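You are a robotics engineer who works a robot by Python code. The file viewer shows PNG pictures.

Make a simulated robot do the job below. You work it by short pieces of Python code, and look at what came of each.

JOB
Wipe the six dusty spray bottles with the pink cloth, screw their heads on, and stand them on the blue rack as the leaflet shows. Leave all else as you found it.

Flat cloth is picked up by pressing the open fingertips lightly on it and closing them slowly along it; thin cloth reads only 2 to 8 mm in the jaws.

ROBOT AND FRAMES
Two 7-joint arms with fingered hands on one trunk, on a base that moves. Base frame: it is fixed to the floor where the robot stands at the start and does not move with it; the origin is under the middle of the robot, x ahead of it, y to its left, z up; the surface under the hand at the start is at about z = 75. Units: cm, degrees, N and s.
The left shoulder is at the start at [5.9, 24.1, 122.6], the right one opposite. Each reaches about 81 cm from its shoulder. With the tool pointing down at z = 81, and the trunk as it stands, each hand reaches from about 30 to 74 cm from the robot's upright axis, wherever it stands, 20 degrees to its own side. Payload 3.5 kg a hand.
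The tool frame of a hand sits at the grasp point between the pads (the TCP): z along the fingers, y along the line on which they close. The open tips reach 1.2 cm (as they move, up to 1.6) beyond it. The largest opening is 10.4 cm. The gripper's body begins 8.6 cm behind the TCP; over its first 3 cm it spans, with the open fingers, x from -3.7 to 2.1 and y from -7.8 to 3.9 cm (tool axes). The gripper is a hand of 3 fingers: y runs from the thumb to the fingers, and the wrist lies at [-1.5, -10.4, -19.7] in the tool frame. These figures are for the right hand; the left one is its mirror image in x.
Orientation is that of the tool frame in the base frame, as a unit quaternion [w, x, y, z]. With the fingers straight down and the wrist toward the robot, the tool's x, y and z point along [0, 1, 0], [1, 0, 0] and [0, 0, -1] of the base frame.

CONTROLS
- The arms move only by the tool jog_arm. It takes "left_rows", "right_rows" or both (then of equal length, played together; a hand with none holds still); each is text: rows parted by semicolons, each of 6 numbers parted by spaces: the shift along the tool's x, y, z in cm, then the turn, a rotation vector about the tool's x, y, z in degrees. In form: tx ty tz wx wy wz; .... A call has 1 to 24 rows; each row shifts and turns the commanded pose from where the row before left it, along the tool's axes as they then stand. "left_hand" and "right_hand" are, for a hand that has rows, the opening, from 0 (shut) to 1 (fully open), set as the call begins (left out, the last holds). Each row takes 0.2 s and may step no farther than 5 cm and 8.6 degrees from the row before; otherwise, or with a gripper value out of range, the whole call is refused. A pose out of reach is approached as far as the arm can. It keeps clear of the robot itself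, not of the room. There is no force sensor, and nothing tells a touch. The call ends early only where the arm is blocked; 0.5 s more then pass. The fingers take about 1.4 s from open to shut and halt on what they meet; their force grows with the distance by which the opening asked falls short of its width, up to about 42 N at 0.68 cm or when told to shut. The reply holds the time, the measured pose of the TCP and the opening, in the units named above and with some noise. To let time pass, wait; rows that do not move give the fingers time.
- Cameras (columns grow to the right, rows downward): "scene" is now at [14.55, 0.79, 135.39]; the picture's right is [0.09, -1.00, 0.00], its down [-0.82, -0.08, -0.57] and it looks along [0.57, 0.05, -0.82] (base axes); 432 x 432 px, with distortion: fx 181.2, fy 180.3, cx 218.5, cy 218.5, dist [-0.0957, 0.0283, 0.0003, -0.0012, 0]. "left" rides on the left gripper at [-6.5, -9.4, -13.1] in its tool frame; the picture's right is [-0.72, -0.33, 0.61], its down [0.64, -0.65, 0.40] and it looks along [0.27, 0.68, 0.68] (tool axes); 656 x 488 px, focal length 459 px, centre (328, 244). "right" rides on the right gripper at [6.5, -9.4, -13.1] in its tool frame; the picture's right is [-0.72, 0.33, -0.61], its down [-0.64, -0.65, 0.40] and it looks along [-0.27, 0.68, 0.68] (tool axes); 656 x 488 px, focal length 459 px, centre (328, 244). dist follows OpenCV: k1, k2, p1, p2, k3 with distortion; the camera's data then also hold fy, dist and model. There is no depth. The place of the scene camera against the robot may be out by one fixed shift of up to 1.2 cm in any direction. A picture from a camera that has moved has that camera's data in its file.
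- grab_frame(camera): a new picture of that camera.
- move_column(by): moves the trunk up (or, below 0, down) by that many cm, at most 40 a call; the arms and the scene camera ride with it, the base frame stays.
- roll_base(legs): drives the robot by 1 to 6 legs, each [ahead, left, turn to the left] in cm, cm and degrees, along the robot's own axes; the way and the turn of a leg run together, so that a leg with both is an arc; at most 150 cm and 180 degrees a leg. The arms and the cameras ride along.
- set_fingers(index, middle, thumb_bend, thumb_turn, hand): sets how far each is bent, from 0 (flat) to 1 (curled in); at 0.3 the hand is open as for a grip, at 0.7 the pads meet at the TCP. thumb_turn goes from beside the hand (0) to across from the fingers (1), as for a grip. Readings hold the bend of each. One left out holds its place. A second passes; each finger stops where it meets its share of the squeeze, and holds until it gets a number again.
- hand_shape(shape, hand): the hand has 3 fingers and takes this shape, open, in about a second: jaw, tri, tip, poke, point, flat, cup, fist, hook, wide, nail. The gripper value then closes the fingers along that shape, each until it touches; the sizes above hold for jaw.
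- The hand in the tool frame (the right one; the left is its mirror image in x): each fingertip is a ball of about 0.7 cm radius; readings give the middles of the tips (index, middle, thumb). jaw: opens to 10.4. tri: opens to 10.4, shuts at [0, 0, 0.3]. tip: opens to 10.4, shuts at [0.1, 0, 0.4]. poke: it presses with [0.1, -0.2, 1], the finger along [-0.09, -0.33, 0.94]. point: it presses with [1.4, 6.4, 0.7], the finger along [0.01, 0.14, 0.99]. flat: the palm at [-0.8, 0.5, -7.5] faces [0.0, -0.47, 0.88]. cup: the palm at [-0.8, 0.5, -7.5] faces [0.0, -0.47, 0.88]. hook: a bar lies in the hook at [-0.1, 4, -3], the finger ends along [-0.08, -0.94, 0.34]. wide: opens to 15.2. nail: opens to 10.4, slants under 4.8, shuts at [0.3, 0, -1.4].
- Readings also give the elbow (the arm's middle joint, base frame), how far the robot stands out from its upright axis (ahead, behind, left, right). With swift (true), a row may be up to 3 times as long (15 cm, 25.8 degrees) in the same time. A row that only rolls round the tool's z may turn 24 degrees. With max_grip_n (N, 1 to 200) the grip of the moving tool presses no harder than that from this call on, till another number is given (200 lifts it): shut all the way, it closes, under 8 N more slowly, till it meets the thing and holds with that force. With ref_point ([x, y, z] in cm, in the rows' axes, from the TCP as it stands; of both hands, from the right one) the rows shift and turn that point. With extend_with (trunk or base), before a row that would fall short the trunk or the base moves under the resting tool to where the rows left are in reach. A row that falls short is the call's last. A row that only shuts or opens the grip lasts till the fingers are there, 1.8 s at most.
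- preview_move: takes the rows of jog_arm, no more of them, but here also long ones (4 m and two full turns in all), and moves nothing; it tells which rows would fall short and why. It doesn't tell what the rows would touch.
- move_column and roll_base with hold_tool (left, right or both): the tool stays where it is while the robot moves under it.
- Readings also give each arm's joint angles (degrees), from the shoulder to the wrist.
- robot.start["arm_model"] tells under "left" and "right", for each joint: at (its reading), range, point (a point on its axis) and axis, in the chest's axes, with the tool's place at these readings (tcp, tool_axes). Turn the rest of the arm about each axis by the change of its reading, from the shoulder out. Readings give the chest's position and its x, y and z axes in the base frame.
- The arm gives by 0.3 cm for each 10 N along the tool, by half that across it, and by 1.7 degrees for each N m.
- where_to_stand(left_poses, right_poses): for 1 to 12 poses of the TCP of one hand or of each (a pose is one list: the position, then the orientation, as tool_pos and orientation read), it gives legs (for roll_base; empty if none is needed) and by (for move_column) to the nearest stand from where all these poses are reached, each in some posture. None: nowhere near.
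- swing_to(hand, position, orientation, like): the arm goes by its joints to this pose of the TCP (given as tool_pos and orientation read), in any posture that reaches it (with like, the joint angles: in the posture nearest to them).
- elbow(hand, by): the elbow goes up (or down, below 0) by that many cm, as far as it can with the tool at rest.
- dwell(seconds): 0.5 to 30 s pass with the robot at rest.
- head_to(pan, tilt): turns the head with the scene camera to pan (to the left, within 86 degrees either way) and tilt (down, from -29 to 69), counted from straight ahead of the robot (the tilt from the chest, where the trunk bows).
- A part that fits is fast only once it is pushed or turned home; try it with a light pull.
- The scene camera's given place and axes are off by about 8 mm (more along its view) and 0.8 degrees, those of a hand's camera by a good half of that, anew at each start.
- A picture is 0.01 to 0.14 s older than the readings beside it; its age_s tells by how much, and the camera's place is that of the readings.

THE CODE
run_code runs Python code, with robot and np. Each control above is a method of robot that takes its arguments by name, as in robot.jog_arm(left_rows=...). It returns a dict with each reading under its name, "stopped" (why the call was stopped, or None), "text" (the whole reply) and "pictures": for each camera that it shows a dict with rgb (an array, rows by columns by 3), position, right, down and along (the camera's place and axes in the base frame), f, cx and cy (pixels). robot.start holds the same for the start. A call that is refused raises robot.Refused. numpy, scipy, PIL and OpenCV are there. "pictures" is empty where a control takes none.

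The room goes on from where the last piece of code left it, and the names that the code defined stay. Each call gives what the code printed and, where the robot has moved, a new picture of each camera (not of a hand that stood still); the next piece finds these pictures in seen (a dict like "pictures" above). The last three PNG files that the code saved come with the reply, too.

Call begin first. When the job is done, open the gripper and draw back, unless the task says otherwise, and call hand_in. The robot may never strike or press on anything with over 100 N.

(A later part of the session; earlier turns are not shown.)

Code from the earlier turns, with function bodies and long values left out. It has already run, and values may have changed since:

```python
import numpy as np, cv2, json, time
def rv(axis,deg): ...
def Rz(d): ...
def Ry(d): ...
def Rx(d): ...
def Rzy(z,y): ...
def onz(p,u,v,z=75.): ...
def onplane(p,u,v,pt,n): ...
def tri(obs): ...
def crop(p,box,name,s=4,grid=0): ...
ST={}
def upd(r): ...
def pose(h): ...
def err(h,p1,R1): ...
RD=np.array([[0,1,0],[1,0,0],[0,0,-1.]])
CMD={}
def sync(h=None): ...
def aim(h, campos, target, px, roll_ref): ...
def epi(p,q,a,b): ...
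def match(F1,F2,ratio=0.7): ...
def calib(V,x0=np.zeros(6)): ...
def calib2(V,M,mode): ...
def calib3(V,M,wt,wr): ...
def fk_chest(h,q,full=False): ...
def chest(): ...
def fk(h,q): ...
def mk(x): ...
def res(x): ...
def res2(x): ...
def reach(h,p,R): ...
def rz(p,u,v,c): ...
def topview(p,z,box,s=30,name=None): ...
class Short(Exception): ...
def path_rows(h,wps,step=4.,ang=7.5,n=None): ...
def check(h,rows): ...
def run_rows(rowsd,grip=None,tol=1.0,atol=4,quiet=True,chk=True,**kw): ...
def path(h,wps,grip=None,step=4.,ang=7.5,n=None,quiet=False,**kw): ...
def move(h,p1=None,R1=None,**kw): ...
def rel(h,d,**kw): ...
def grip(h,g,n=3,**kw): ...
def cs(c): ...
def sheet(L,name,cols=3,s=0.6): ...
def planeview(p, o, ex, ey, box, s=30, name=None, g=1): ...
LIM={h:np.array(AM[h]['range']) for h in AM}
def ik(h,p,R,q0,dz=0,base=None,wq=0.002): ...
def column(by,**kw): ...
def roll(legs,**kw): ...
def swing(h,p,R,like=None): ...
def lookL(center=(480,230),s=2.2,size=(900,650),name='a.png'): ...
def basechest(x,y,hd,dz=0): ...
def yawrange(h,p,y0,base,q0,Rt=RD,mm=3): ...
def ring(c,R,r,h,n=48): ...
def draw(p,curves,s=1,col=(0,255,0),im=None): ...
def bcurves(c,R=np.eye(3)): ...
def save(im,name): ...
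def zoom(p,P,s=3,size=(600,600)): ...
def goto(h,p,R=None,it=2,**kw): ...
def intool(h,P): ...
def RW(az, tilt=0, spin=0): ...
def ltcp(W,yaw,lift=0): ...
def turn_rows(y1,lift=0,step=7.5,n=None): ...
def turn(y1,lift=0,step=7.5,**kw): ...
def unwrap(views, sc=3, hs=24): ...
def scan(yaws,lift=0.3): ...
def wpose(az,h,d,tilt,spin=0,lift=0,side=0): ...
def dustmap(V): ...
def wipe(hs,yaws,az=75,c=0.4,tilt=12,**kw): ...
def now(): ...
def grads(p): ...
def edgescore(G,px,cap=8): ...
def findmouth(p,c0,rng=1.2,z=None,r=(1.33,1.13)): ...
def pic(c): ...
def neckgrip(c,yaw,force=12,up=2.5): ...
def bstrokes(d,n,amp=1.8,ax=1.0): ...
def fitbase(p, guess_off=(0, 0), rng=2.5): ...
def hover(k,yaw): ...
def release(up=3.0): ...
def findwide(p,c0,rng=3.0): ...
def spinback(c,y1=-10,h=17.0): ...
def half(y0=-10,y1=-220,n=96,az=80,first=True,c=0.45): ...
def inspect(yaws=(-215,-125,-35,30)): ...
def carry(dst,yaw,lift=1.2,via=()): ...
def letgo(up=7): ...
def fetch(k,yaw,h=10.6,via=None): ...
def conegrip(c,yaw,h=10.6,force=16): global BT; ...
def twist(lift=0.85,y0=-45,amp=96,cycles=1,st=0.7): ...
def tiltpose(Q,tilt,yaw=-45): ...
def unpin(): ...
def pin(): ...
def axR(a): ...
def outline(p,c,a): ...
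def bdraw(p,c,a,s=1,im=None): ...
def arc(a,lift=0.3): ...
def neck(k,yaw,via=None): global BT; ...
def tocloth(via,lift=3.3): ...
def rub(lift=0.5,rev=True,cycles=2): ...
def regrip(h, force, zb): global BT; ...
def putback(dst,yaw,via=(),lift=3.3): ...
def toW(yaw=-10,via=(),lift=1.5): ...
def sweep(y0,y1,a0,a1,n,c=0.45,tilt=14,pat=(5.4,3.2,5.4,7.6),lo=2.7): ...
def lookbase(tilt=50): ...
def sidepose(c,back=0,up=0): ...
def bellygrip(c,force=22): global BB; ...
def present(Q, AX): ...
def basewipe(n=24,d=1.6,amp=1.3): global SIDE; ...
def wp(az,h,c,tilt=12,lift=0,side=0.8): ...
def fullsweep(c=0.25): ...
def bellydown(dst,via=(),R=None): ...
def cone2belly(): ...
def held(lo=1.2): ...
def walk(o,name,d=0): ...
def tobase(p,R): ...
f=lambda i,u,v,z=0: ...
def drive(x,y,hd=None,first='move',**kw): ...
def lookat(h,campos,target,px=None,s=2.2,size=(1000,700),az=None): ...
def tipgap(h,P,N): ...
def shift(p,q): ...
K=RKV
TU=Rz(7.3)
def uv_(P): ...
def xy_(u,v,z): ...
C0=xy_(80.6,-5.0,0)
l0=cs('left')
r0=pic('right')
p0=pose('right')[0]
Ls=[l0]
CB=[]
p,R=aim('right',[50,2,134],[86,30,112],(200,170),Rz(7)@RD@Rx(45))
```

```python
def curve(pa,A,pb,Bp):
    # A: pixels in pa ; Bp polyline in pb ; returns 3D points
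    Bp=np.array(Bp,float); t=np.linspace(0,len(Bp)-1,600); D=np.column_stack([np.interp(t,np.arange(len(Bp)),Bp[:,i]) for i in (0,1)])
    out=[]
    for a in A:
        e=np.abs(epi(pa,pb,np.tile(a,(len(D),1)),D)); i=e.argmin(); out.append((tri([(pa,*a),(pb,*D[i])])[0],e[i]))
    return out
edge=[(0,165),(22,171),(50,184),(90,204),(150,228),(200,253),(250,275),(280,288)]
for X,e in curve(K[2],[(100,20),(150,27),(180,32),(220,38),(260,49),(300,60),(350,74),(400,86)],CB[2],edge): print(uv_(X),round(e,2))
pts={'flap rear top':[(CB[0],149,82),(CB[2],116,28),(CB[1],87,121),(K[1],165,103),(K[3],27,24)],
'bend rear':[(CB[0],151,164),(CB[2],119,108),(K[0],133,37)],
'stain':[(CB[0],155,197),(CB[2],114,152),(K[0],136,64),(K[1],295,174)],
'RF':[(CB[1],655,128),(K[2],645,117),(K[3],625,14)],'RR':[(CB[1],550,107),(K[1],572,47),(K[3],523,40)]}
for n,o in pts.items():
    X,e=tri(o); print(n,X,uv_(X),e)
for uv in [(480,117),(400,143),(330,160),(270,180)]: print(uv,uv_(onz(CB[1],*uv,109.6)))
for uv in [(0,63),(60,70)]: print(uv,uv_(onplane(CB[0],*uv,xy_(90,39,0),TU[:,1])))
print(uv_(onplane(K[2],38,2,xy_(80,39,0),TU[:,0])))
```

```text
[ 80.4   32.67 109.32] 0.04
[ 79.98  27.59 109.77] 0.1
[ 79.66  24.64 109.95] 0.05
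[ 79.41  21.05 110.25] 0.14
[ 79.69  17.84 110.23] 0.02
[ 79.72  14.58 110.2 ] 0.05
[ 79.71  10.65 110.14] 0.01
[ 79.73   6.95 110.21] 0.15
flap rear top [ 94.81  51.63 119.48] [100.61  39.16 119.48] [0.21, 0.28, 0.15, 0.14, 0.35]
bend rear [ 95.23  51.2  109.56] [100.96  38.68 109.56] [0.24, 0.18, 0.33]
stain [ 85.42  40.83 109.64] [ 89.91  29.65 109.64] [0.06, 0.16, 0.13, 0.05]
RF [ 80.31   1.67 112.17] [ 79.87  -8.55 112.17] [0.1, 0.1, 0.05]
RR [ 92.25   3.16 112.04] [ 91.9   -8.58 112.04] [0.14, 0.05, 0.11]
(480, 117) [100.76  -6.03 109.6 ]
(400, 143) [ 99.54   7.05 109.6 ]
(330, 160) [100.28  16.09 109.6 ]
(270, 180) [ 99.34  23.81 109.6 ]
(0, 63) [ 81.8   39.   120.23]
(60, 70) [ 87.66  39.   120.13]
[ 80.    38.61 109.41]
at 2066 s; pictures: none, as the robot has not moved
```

```python
def chest_at(x,y,hd,z):
    # chest pose from trunk height (fitted to readings)
    zz=[91.76,102.63,122.6,142.5,166]; off=[16.46,11.3,4.15,0.8,0]; pit=np.degrees(np.arcsin([0.4589,0.3141,0.1118,0.018,0]))
    o=np.interp(z,zz,off)+max(0,91.76-z)*0.5; pt=np.interp(z,zz,pit)+max(0,91.76-z)*0.85
    return Rz(hd)@np.array([o,0,z])+[x,y,0], Rz(hd)@Ry(pt)
def iks(h,p,R,base,n=14,seed=0):
    rng=np.random.default_rng(seed); out=[]
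    for i in range(n):
        q0=LIM[h][:,0]+rng.uniform(0.15,0.85,7)*(LIM[h][:,1]-LIM[h][:,0])
        q,e,m=ik(h,p,R,q0,base=base)
        if e<0.3: out.append((round(m,1),q.round(0),(base[0]+base[1]@fk_chest(h,q,True)[2][3][0]).round(1)))
    return sorted(out,key=lambda t:-t[0])
# raking pose
for tz,inc in [(27.5,-10),(33,-10),(26,-8)]:
    R=TU@Rzy([np.cos(np.radians(inc)),0,-np.sin(np.radians(inc))],[0,0,-1]); p=xy_(58.5,15.2,tz)
    for hd in (7,-20):
        S=xy_(25.6,15,0); b=S-Rz(hd)@[18.7,24,0]
        o=iks('left',p,R,chest_at(b[0],b[1],hd,90.7))
        print(tz,inc,hd,b[:2],[(m,q,uv_(e)) for m,q,e in o[:3]])
# hand-over, sheet level, flap down
base=chest_at(0,0,0,122.6)
for az in (20,35,50):
    Rc=Rz(az)@np.diag([1,-1,-1.])   # card axes in robot frame
    pR=np.array([44,-10,88.]); RR=Rc@np.array([[0,1,0],[0,0,1],[1,0,0.]]).T
    pL=pR+Rc@(np.array([87,-3.5,110.5])-[83.7,19,109.9]); c,s=np.cos(np.radians(18)),np.sin(np.radians(18))
    RL=Rc@Rzy([0,c,-s],[0,s,c])
    print(az,'R',iks('right',pR,RR,base)[:3],'\n   L',pL,iks('left',pL,RL,base)[:3])
```

```text
27.5 -10 7 [ 7.85 -7.97] [(36.9, array([ 38.,  17., -82.,  39., -80., -52., -28.]), array([30.95, 21.24, 60.6 ])), (36.9, array([ 37.,  17., -82.,  39., -80., -52., -28.]), array([30.85, 21.25, 60.5 ])), (36.9, array([ 38.,  17., -85.,  39., -77., -53., -27.]), array([31.15, 21.21, 60.6 ]))]
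27.5 -10 -20 [-2.29  1.97] [(37.0, array([ 35.,  22., -78.,  39., -61., -59., -25.]), array([33.54, 21.01, 61.1 ])), (37.0, array([ 35.,  22., -77.,  39., -61., -59., -25.]), array([33.44, 21.02, 61.1 ])), (37.0, array([ 37.,  23., -82.,  39., -57., -60., -24.]), array([34.02, 20.85, 61.2 ]))]
33 -10 7 [ 7.85 -7.97] [(54.0, array([ 37.,  31., -82.,  68., -67., -56., -47.]), array([30.31, 28.08, 62.8 ])), (53.7, array([ 35.,  31., -79.,  68., -69., -54., -47.]), array([29.61, 28.07, 62.7 ])), (53.6, array([ 35.,  31., -78.,  68., -70., -54., -48.]), array([29.4 , 27.99, 62.6 ]))]
33 -10 -20 [-2.29  1.97] [(49.6, array([ 31.,  36., -72.,  68., -55., -65., -40.]), array([34.73, 27.91, 63.9 ])), (49.1, array([ 32.,  36., -74.,  68., -54., -66., -40.]), array([35.01, 27.78, 63.9 ])), (47.2, array([ 35.,  37., -79.,  68., -51., -68., -38.]), array([35.89, 27.56, 64.1 ]))]
26 -8 7 [ 7.85 -7.97] [(29.3, array([ 38.,  14., -83.,  31., -81., -50., -23.]), array([31.32, 19.38, 60.3 ])), (29.3, array([ 38.,  14., -83.,  31., -81., -50., -23.]), array([31.22, 19.39, 60.3 ])), (29.3, array([ 39.,  14., -86.,  31., -79., -50., -23.]), array([31.51, 19.35, 60.3 ]))]
26 -8 -20 [-2.29  1.97] [(29.4, array([ 36.,  19., -79.,  31., -61., -56., -21.]), array([33.21, 19.24, 60.7 ])), (29.4, array([ 36.,  19., -78.,  31., -62., -55., -21.]), array([33.11, 19.25, 60.7 ])), (29.4, array([ 38.,  19., -83.,  31., -58., -57., -20.]), array([33.5, 19.1, 60.8]))]
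20 R [(18.3, array([  36.,   43.,  -80.,  126.,  -14.,  -65., -108.]), array([ 18.5, -42.4, 101.6])), (18.3, array([  28.,   41.,  -71.,  126.,  -14.,  -64., -115.]), array([ 16. , -41.8,  99.9])), (18.3, array([  40.,   43.,  -85.,  126.,  -14.,  -66., -104.]), array([ 19.7, -42.5, 102.6]))] 
   L [39.41 12.27 87.4 ] [(40.3, array([  6.,  50., -37., 104., -59.,  33., -93.]), array([  8.3,  46. , 101.6])), (40.3, array([ -6.,  24.,  -5., 104., -88.,  61., -81.]), array([ 3. , 36.3, 94.8])), (40.3, array([ -6.,  27.,  -7., 104., -87.,  58., -81.]), array([ 3.2, 37.2, 95.3]))]
35 R [(19.1, array([  46.,   52.,  -88.,  125.,   -7.,  -46., -112.]), array([ 19.5, -45.9, 106.2])), (19.1, array([  40.,   51.,  -82.,  125.,   -5.,  -46., -117.]), array([ 18.3, -45.8, 105.1])), (19.1, array([  48.,   52.,  -90.,  125.,   -8.,  -46., -110.]), array([ 19.9, -45.9, 106.6]))] 
   L [33.8  10.32 87.4 ] [(24.5, array([  -6.,   54.,  -45.,  120.,  -48.,    1., -107.]), array([  3.9,  47.2, 102.9])), (24.5, array([ -7.,  53., -44., 120., -63.,   2., -92.]), array([  3.6,  47. , 102.8])), (24.5, array([  7.,  59., -61., 120.,  86.,   9., 124.]), array([  7.6,  48.6, 104.7]))]
50 R [(23.7, array([  62.,   56., -103.,  120.,   -2.,  -25., -116.]), array([ 21.6, -47.6, 111.2])), (23.7, array([  59.,   57.,  -99.,  120.,    1.,  -25., -120.]), array([ 21. , -47.7, 110.6])), (23.7, array([ -5.,   3.,  -2., 120.,  41., -71., 133.]), array([  2.9, -25.6,  92.3]))] 
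   L [28.89  6.99 87.4 ] [(18.6, array([ -14.,   45.,  -55.,  125.,  -68.,  -25., -100.]), array([ -0.4,  43.8, 100.4])), (18.6, array([-40.,  15., -19., 125.,  61., -16., 111.]), array([-13.1,  31.1, 100. ])), (18.6, array([ -43.,    4.,  -11.,  125., -111.,   27.,  -82.]), array([-14.7,  25.7, 100.5]))]
at 2066 s; pictures: none, as the robot has not moved
```

```python
RCG=TU@Rzy([1,0,0],[0,0,1])
p,R=tobase([46,26,122],Rz(-20)@RD); move('left',p,R)
p,R=tobase([54,-12,112],Rzy([1,0,0],[0,0,1])); path('right',[(p,R)],grip=0.3)
drive(3,27,7.3); column(-6,hold_tool='both')
p,R=aim('left',[52,54,121],xy_(80,18,110),(500,190),Rz(-10)@RD@Rx(45)); print(p); move('left',p,R)
goto('right',xy_(76,18,110.05),RCG,it=1)
l=cs('left'); r=pic('right')
EDGE=np.array([xy_(*x) for x in [(80,38.6,109.4),(80.4,32.7,109.3),(80,27.6,109.8),(79.5,22,110.2),(79.7,14.6,110.2),(79.7,7,110.2),(79.5,-0.2,109.4),(79.8,-8.5,112.15),(91.9,-8.55,112.05),(100.3,0,109.6),(100.6,38.7,109.6),(100.6,39.15,119.6),(80,39.15,119.9),(80,38.6,109.4)]])
sheet([draw(l,[EDGE]),draw(r,[EDGE[:8]])],'a.png',cols=2,s=1); print(now())
```

```text
left at [ 47.18  41.46 122.1 ] err [-0.19  0.1   0.1 ] 0.2 deg gap 6.29 q [81.2, 51.6, -32.5, 114.2, 77.3, -105.0, 29.8]
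right at [ 60.09   4.62 111.88] err [-0.05 -0.07 -0.12] 0.2 deg gap 2.98 q [51.8, 36.2, -83.4, 109.5, -79.0, -81.3, 105.4]
base [2.58, 27.13, 7.3] L [ 45.09  58.69 122.09] R [ 58.11  21.85 111.88]
chest [7.88, 27.67, 118.7] [0.9813, 0.1286, -0.1432] L [ 45.06  58.72 122.03] R [ 58.12  21.86 111.86]
[ 65.2   48.15 111.31]
left at [ 65.06  47.94 111.38] err [-0.14 -0.21  0.07] 0.1 deg gap 6.29 q [66.6, 31.1, -29.2, 82.7, 79.6, -58.1, 16.5]
right goto [ 73.17  27.36 109.95] err [ 0.07 -0.15 -0.1 ] 0.4 q [67.1, 20.1, -77.8, 78.1, -72.5, -67.6, 115.7]
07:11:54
at 2081 s; pictures: scene, right, left, a.png
```

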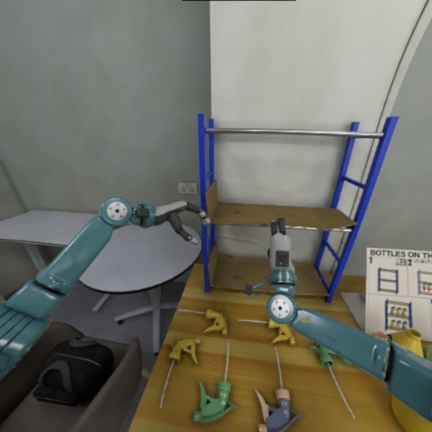

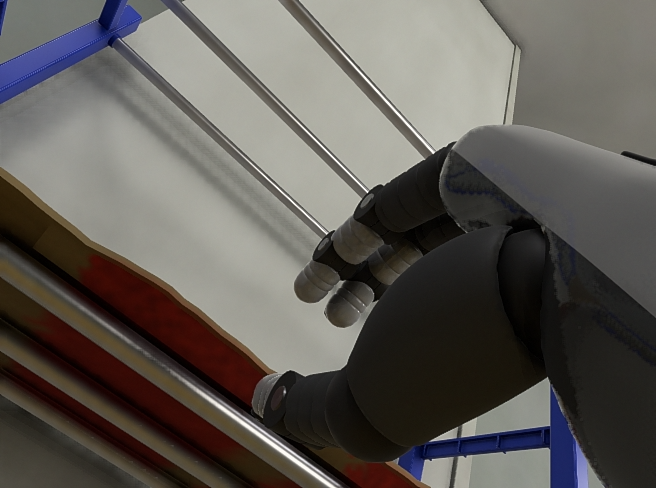

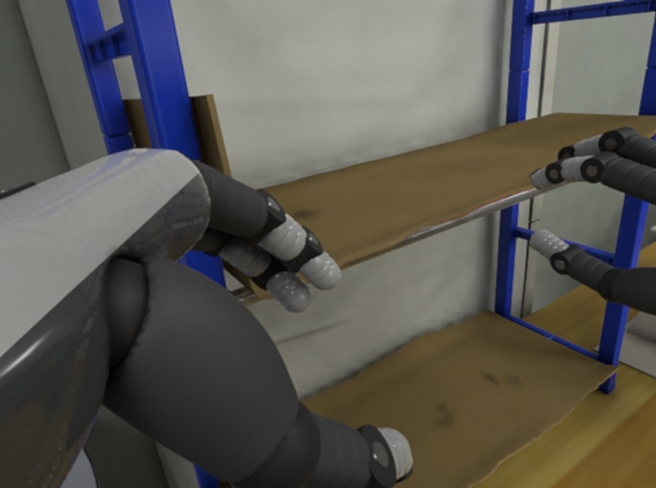

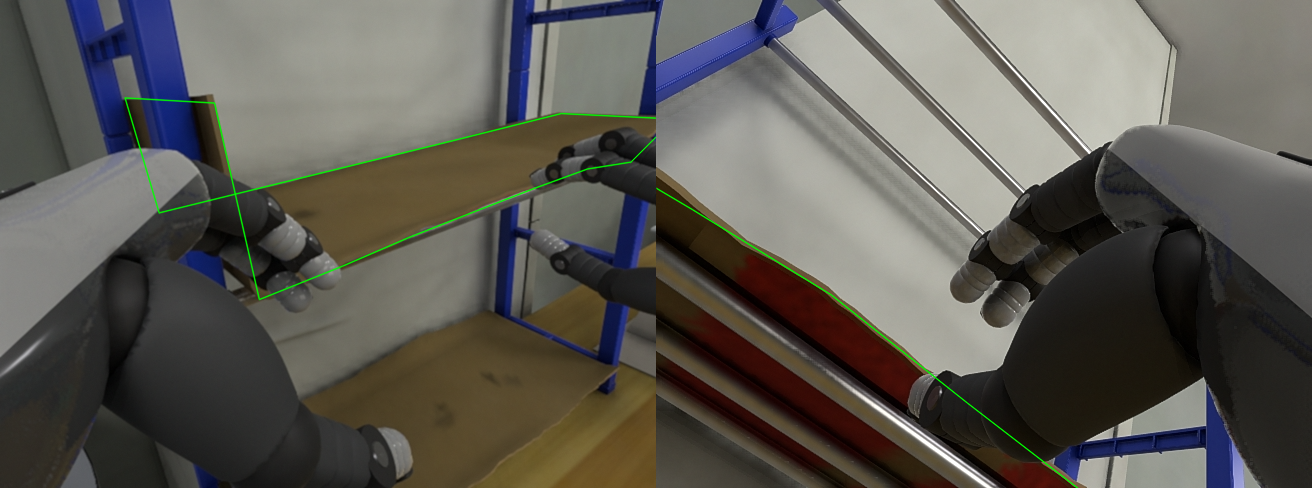

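```python
rel('left',[-7,1,0],quiet=True)
goto('right',xy_(80.45,18,110.15),RCG,it=1,step=1.5)
grip('right',0.0,n=5,max_grip_n=15)
l0=pic('left'); r0=pic('right')
sync('right'); rel('right',xy_(-5,0,0),step=0.8)
l=cs('left'); r=pic('right'); print(ST['right_finger_gap'],ST['right_fingertips'])
sheet([draw(l0,[EDGE]),r0,draw(l,[EDGE+xy_(-5,0,0)]),r],'a.png',cols=2,s=1); print(now())
```

```text
right goto [ 77.5   28.01 110.22] err [-0.01 -0.07  0.07] 0.2 q [70.5, 14.2, -77.5, 62.8, -75.0, -63.0, 125.1]
right gap 0.0 tips [[0.5, 0.59, 0.5], [-1.13, 0.85, 0.42], [-0.14, -0.72, 0.25]] bend [0.69, 0.7, 0.7, 1.0]
right at [ 72.66  27.51 110.04] err [ 0.11  0.14 -0.16] 0.2 deg gap 0.0 q [66.7, 20.6, -77.8, 79.7, -72.4, -67.7, 115.2]
0.0 [[0.52, 0.58, 0.42], [-1.11, 0.77, 0.38], [-0.14, -0.72, 0.25]]
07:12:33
at 2090 s; pictures: scene, right, left, a.png
```

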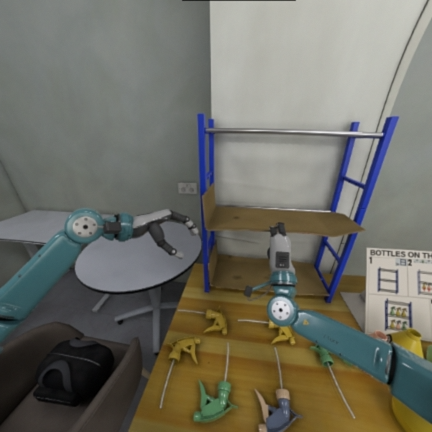

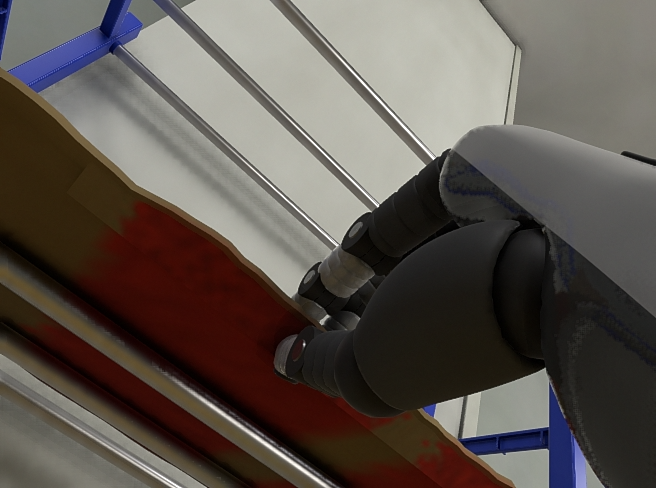

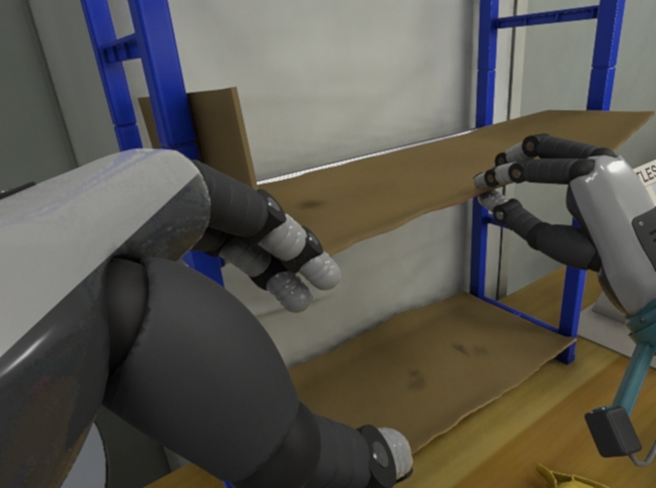

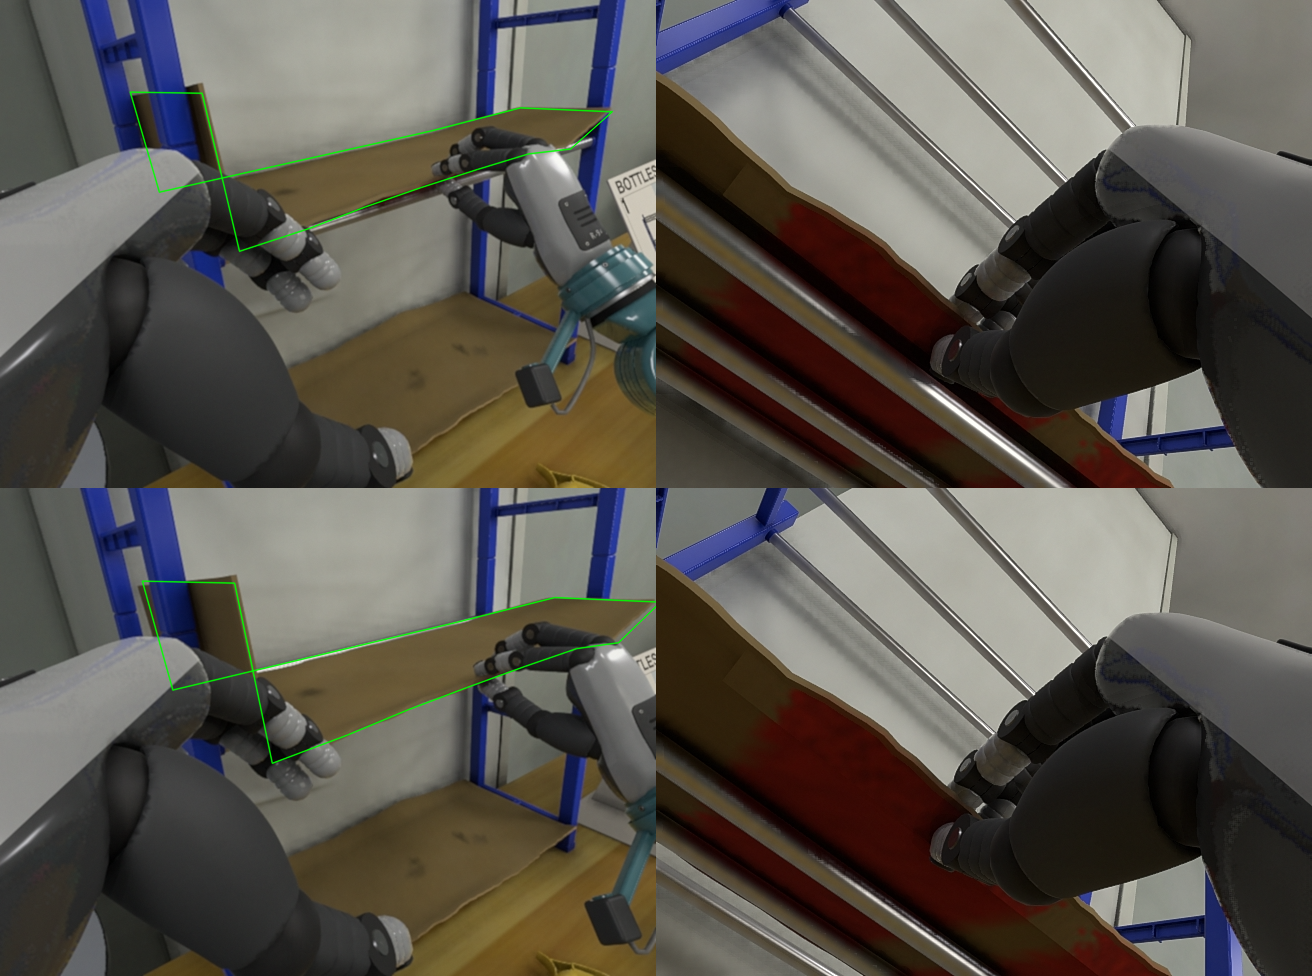

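```python
grip('right',0.3,n=3)
l0=cs('left')
goto('right',xy_(79.8,20,109.75),RCG,it=1,step=1.5)
grip('right',0.0,n=5,max_grip_n=25)
l1=cs('left'); r1=pic('right')
GR0=pose('right')
sync('right'); rel('right',[0,0,0.8],step=0.4)
l=cs('left'); r=pic('right'); print(ST['right_finger_gap'],ST['right_fingertips'])
E5=EDGE+xy_(-5,0,0)
sheet([draw(l0,[E5]),draw(l1,[E5]),draw(l,[E5+[0,0,0.8]]),r],'a.png',cols=2,s=1); print(now())
```

```text
right gap 2.93 tips [[0.49, 2.19, 0.42], [-1.17, 2.32, 0.4], [0.02, -2.37, 0.27]] bend [0.58, 0.58, 0.59, 1.0]
right goto [ 76.67  29.96 109.73] err [ 0.06 -0.02 -0.02] 0.2 q [70.0, 11.2, -77.9, 61.2, -75.3, -64.3, 123.9]
right gap 0.0 tips [[0.63, 0.53, 0.53], [-1.01, 0.54, 0.27], [0.03, -0.72, 0.34]] bend [0.69, 0.71, 0.7, 1.0]
right at [ 76.58  30.07 110.44] err [-0.08  0.11 -0.1 ] 0.0 deg gap 0.0 q [70.3, 11.8, -77.3, 63.0, -74.4, -63.8, 122.3]
0.0 [[0.61, 0.43, 0.52], [-1.01, 0.54, 0.27], [0.03, -0.72, 0.34]]
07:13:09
at 2098 s; pictures: scene, right, a.png
```

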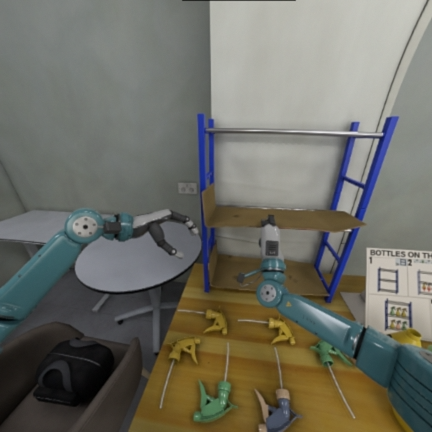

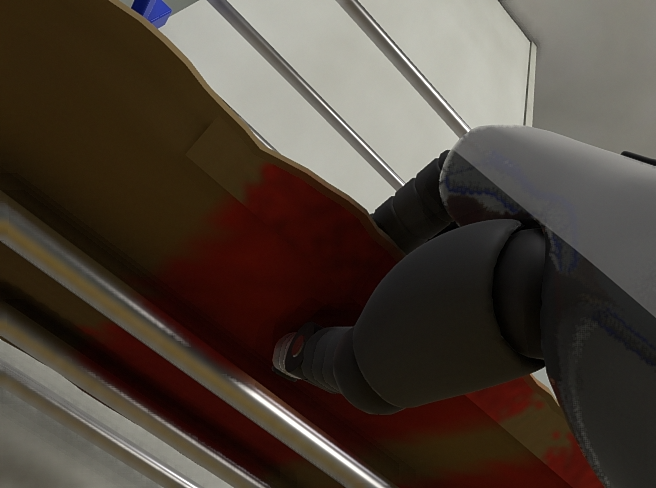

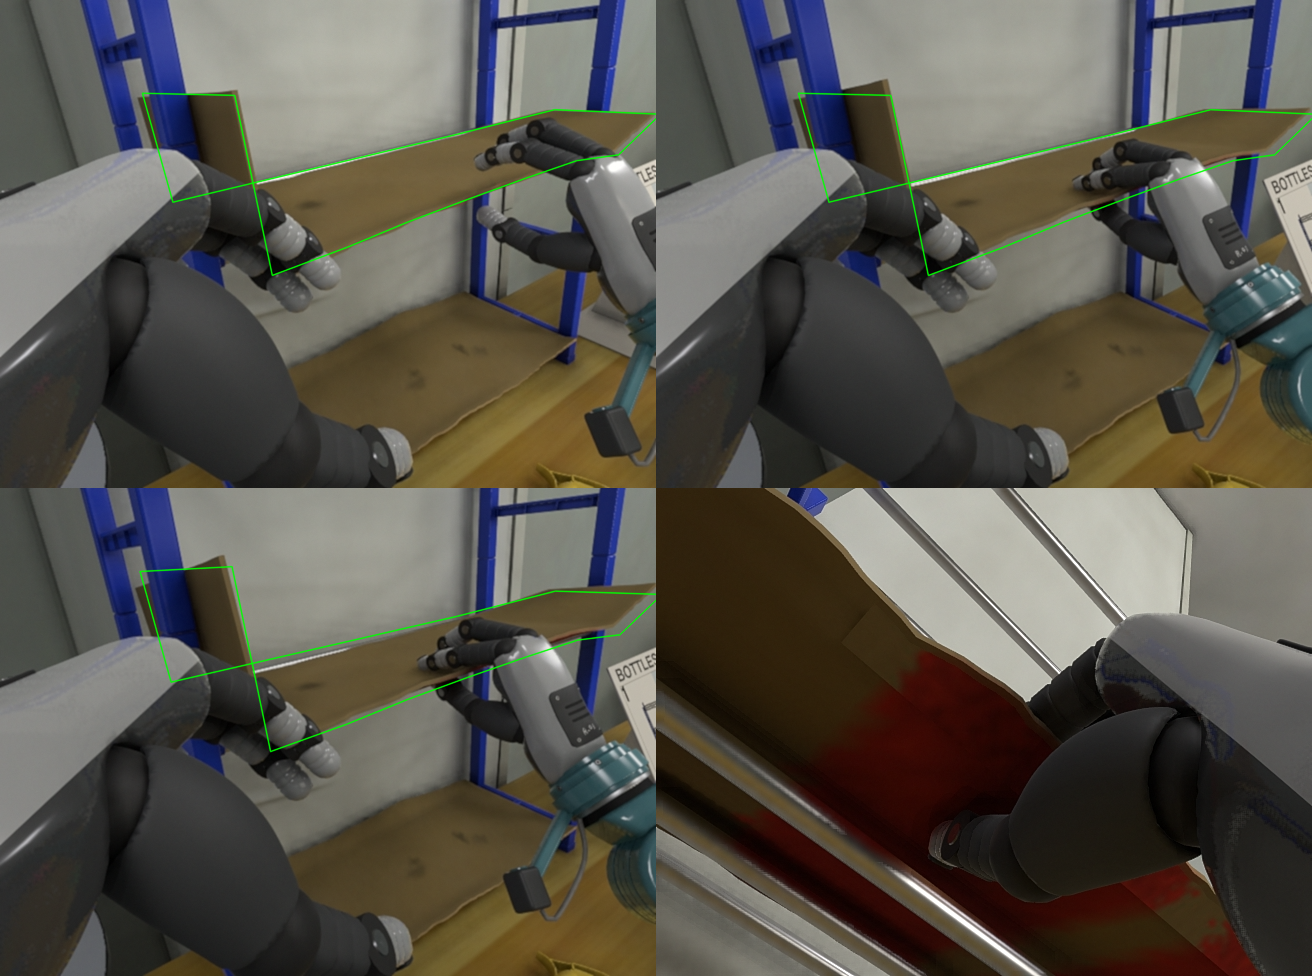

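```python
p,R=aim('left',[38,68,134],xy_(72,18,110),(480,200),Rz(-20)@RD@Rx(35)); print(p); path('left',[(CMD['left'][0]+[-4,6,6],None),(p,R)])
p0=CMD['right'][0]
R1=rv(TU[:,1],-4)@RCG
move('right',p0+xy_(-8,0,-0.3),R1,step=1.2)
l0=cs('left')
move('right',p0+xy_(-19,0,-0.3),R1,step=1.2)
l=cs('left'); r=pic('right'); print(ST['right_finger_gap'],ST['right_fingertips'])
def card_edge(h,G): 
    p,R=pose(h); return p+G@R.T
GE_R=(E5-GR0[0])@GR0[1]
sheet([l0,draw(l,[card_edge('right',GE_R)])],'a.png',cols=2,s=1); print(now())
```

```text
[ 50.14  61.31 123.51]
left at [ 50.11  61.28 123.65] err [-0.03 -0.03  0.14] 0.2 deg gap 6.29 q [77.6, 52.1, -17.9, 86.7, 104.4, -87.8, 6.3]
right at [ 68.44  28.84 110.2 ] err [-0.28 -0.1  -0.04] 0.3 deg gap 0.0 q [63.7, 19.6, -78.6, 84.2, -77.6, -73.3, 112.0]
right at [ 57.76  27.71 110.22] err [-0.05  0.16 -0.02] 0.3 deg gap 0.0 q [56.3, 26.4, -82.0, 109.4, -80.4, -82.0, 95.8]
0.0 [[0.61, 0.45, 0.42], [-1.22, 0.69, 0.37], [-0.12, -0.66, 0.29]]
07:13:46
at 2106 s; pictures: scene, right, left, a.png
```

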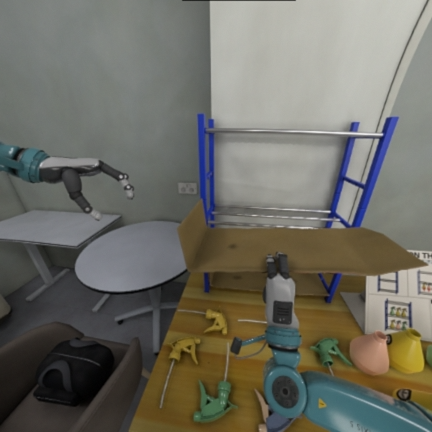

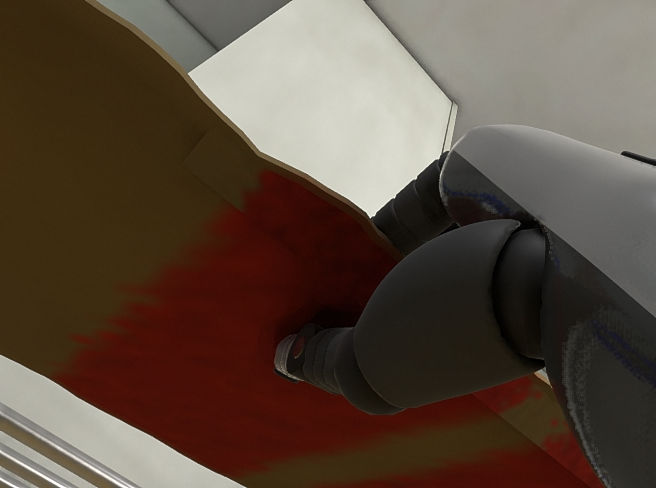

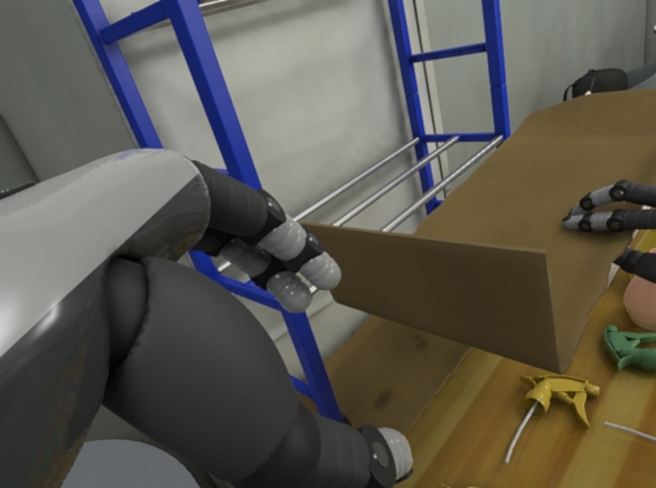

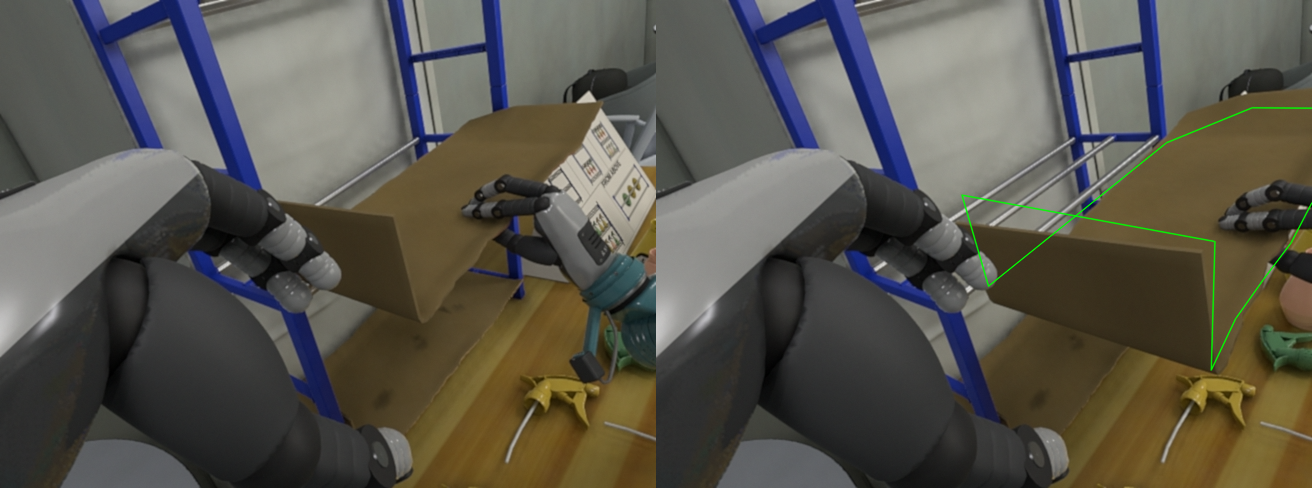

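```python
roll([[-20,-4,0]]); drive(-42,0,7.3)
move('left',*tobase([40,38,100],Rz(-40)@RD))
upd(robot.head_to(pan=0,tilt=48))
R0=Rzy([1,0,0],[0,0,1])
wps=[tobase([50,-8,100],R0)]+[tobase([50-4*t,-8,100-10*t],Rz(20*t)@Rx(-180*t)@R0) for t in np.linspace(0,1,7)[1:]]
path('right',wps[:1]); 
for w in wps[1:]:
    path('right',[w],ang=6); print(ST['right_fingertips'])
s=pic('scene'); save(draw(s,[card_edge('right',GE_R)],s=2),'a.png'); print(now())
```

```text
base [-16.84, 20.2, 7.5] L [ 30.45  54.61 123.69] R [ 38.13  21.1  110.24]
base [-41.82, 0.7, 7.5] L [  5.67  34.53 123.61] R [ 13.24   0.96 110.32]
left at [-7.39 43.66 99.91] err [-0.27  0.06 -0.09] 0.4 deg gap 6.29 q [0.6, 65.9, 27.8, 120.7, 89.3, -82.7, -17.1]
right at [ 8.8  -0.44 99.88] err [ 0.    0.27 -0.12] 0.2 deg gap 0.0 q [45.7, 27.6, -88.4, 105.0, -89.2, -88.4, 102.9]
right at [ 8.06 -0.75 98.14] err [-0.08  0.04 -0.19] 0.3 deg gap 0.0 q [51.4, 39.2, -95.3, 111.8, -89.3, -72.6, 85.9]
[[0.61, 0.45, 0.42], [-1.22, 0.6, 0.38], [-0.12, -0.66, 0.29]]
right at [ 7.4  -0.72 96.6 ] err [-0.07  0.16 -0.07] 0.1 deg gap 0.0 q [58.8, 48.1, -100.4, 118.5, -84.3, -54.4, 65.2]
[[0.61, 0.45, 0.42], [-1.22, 0.6, 0.38], [-0.12, -0.66, 0.29]]
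right at [ 6.69 -0.86 95.1 ] err [-0.12  0.11  0.1 ] 0.2 deg gap 0.0 q [68.2, 52.9, -105.5, 125.2, -64.8, -39.0, 31.4]
[[0.61, 0.45, 0.42], [-1.2, 0.75, 0.49], [-0.12, -0.66, 0.29]]
right at [ 6.09 -0.91 93.44] err [-0.06  0.14  0.11] 0.2 deg gap 0.0 q [86.0, 49.2, -120.5, 130.5, -33.3, -41.5, -9.7]
[[0.61, 0.45, 0.42], [-1.2, 0.75, 0.49], [-0.12, -0.66, 0.29]]
right at [ 5.49 -1.11 91.67] err [-0.    0.03  0.  ] 0.3 deg gap 0.0 q [93.8, 39.7, -126.9, 133.4, -9.6, -56.8, -43.5]
[[0.53, 0.27, 0.35], [-1.04, 0.73, 0.43], [-0.12, -0.66, 0.29]]
right at [ 4.95 -1.14 90.  ] err [0.12 0.09 0.  ] 0.3 deg gap 0.0 q [92.1, 28.8, -127.7, 132.4, 1.3, -77.9, -68.3]
[[0.53, 0.27, 0.35], [-1.25, 0.54, 0.33], [0.03, -0.74, 0.33]]
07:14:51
at 2126 s; pictures: scene, right, left, a.png
```

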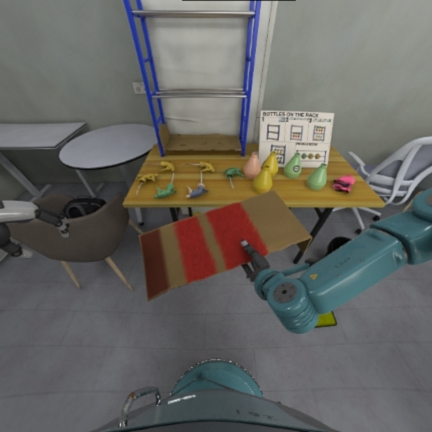

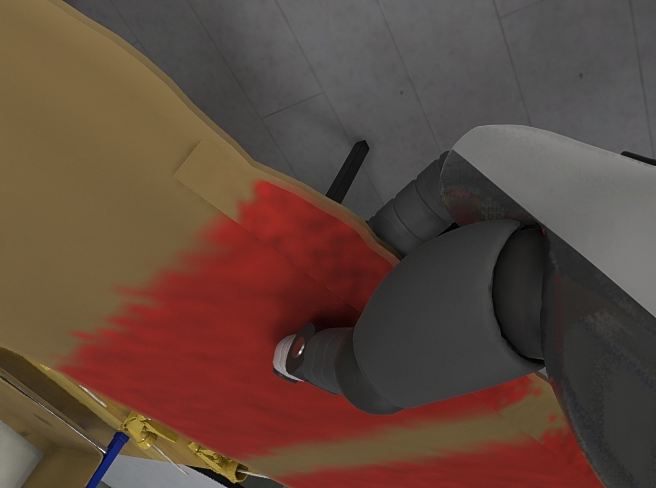

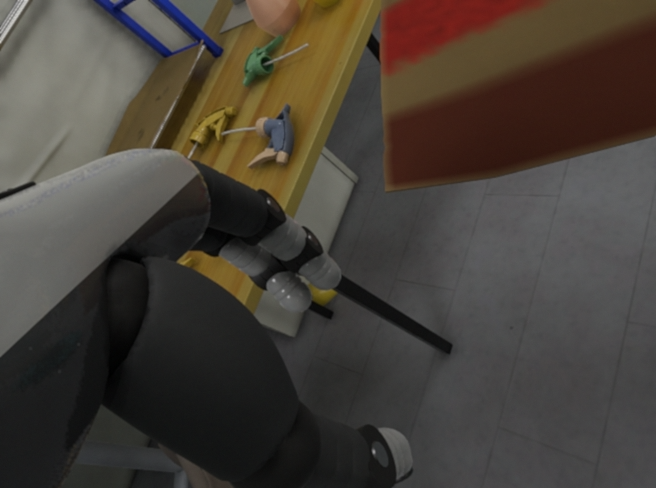

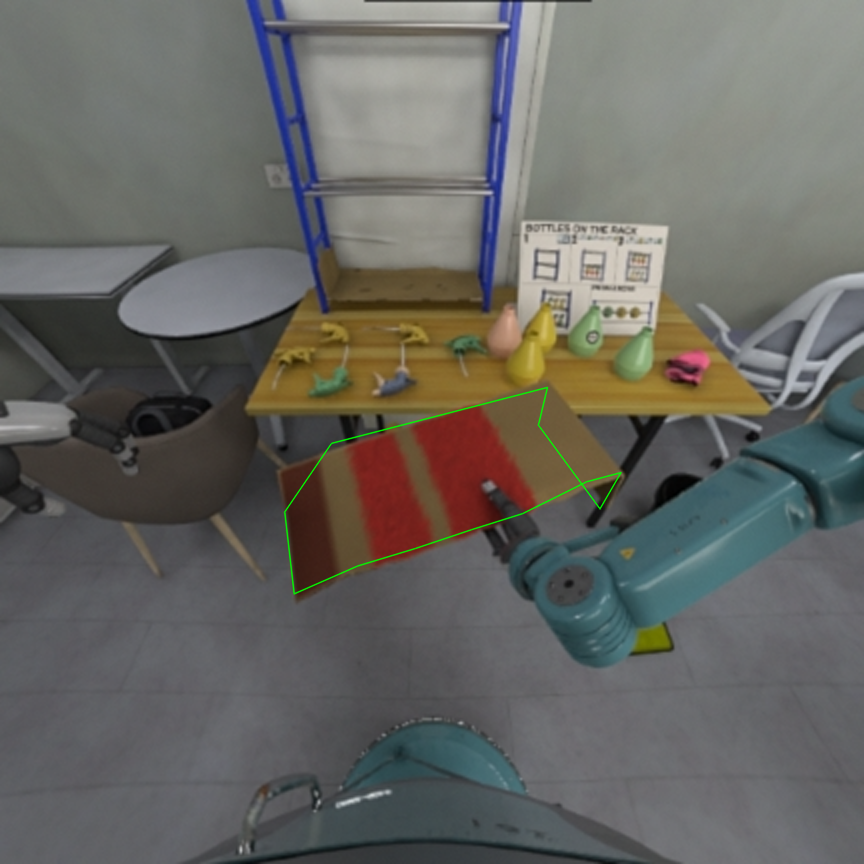

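```python
def incard(P,h='right',G0=None):
    p,R=pose(h); return uv_(GR0[0]+GR0[1]@(R.T@(np.array(P)-p)))+[5,0,0]
def fromcard(X):
    p,R=pose('right'); return p+R@(GR0[1].T@(xy_(*(np.array(X,float)-[5,0,0]))-GR0[0]))
tg=fromcard([90,-3,111]); print(tg)
CV_=[]
for cp,yaw in [([-12,50,112],-60),([-4,58,100],-80),([-22,48,100],-50)]:
    p,R=aim('left',cp,tg,(490,190),Rz(yaw)@RD@Rx(30)); print(p)
    try: move('left',p,R); CV_.append(cs('left'))
    except Short as e: print(e)
for x,n in zip(CV_,'abc'): crop(x,(300,0,656,380),n+'.png',s=2.5,grid=50)
print(now())
```

```text
[-1.03 21.64 88.78]
[ -1.13  41.93 101.1 ]
left at [ -1.13  42.02 101.23] err [-0.    0.09  0.13] 0.4 deg gap 6.29 q [37.1, 61.5, -5.1, 91.4, 110.4, -89.7, -50.2]
[ 4.47 44.02 94.07]
left at [ 4.45 44.01 94.15] err [-0.02 -0.01  0.08] 0.2 deg gap 6.29 q [71.0, 38.4, -22.5, 18.2, 104.1, -115.2, -100.8]
[-7.13 41.15 94.16]
left at [-7.19 41.23 94.3 ] err [-0.06  0.08  0.14] 0.3 deg gap 6.29 q [-13.9, 49.2, 31.6, 107.1, 118.1, -68.3, -64.7]
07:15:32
at 2133 s; pictures: scene, right, left, a.png, b.png, c.png
```

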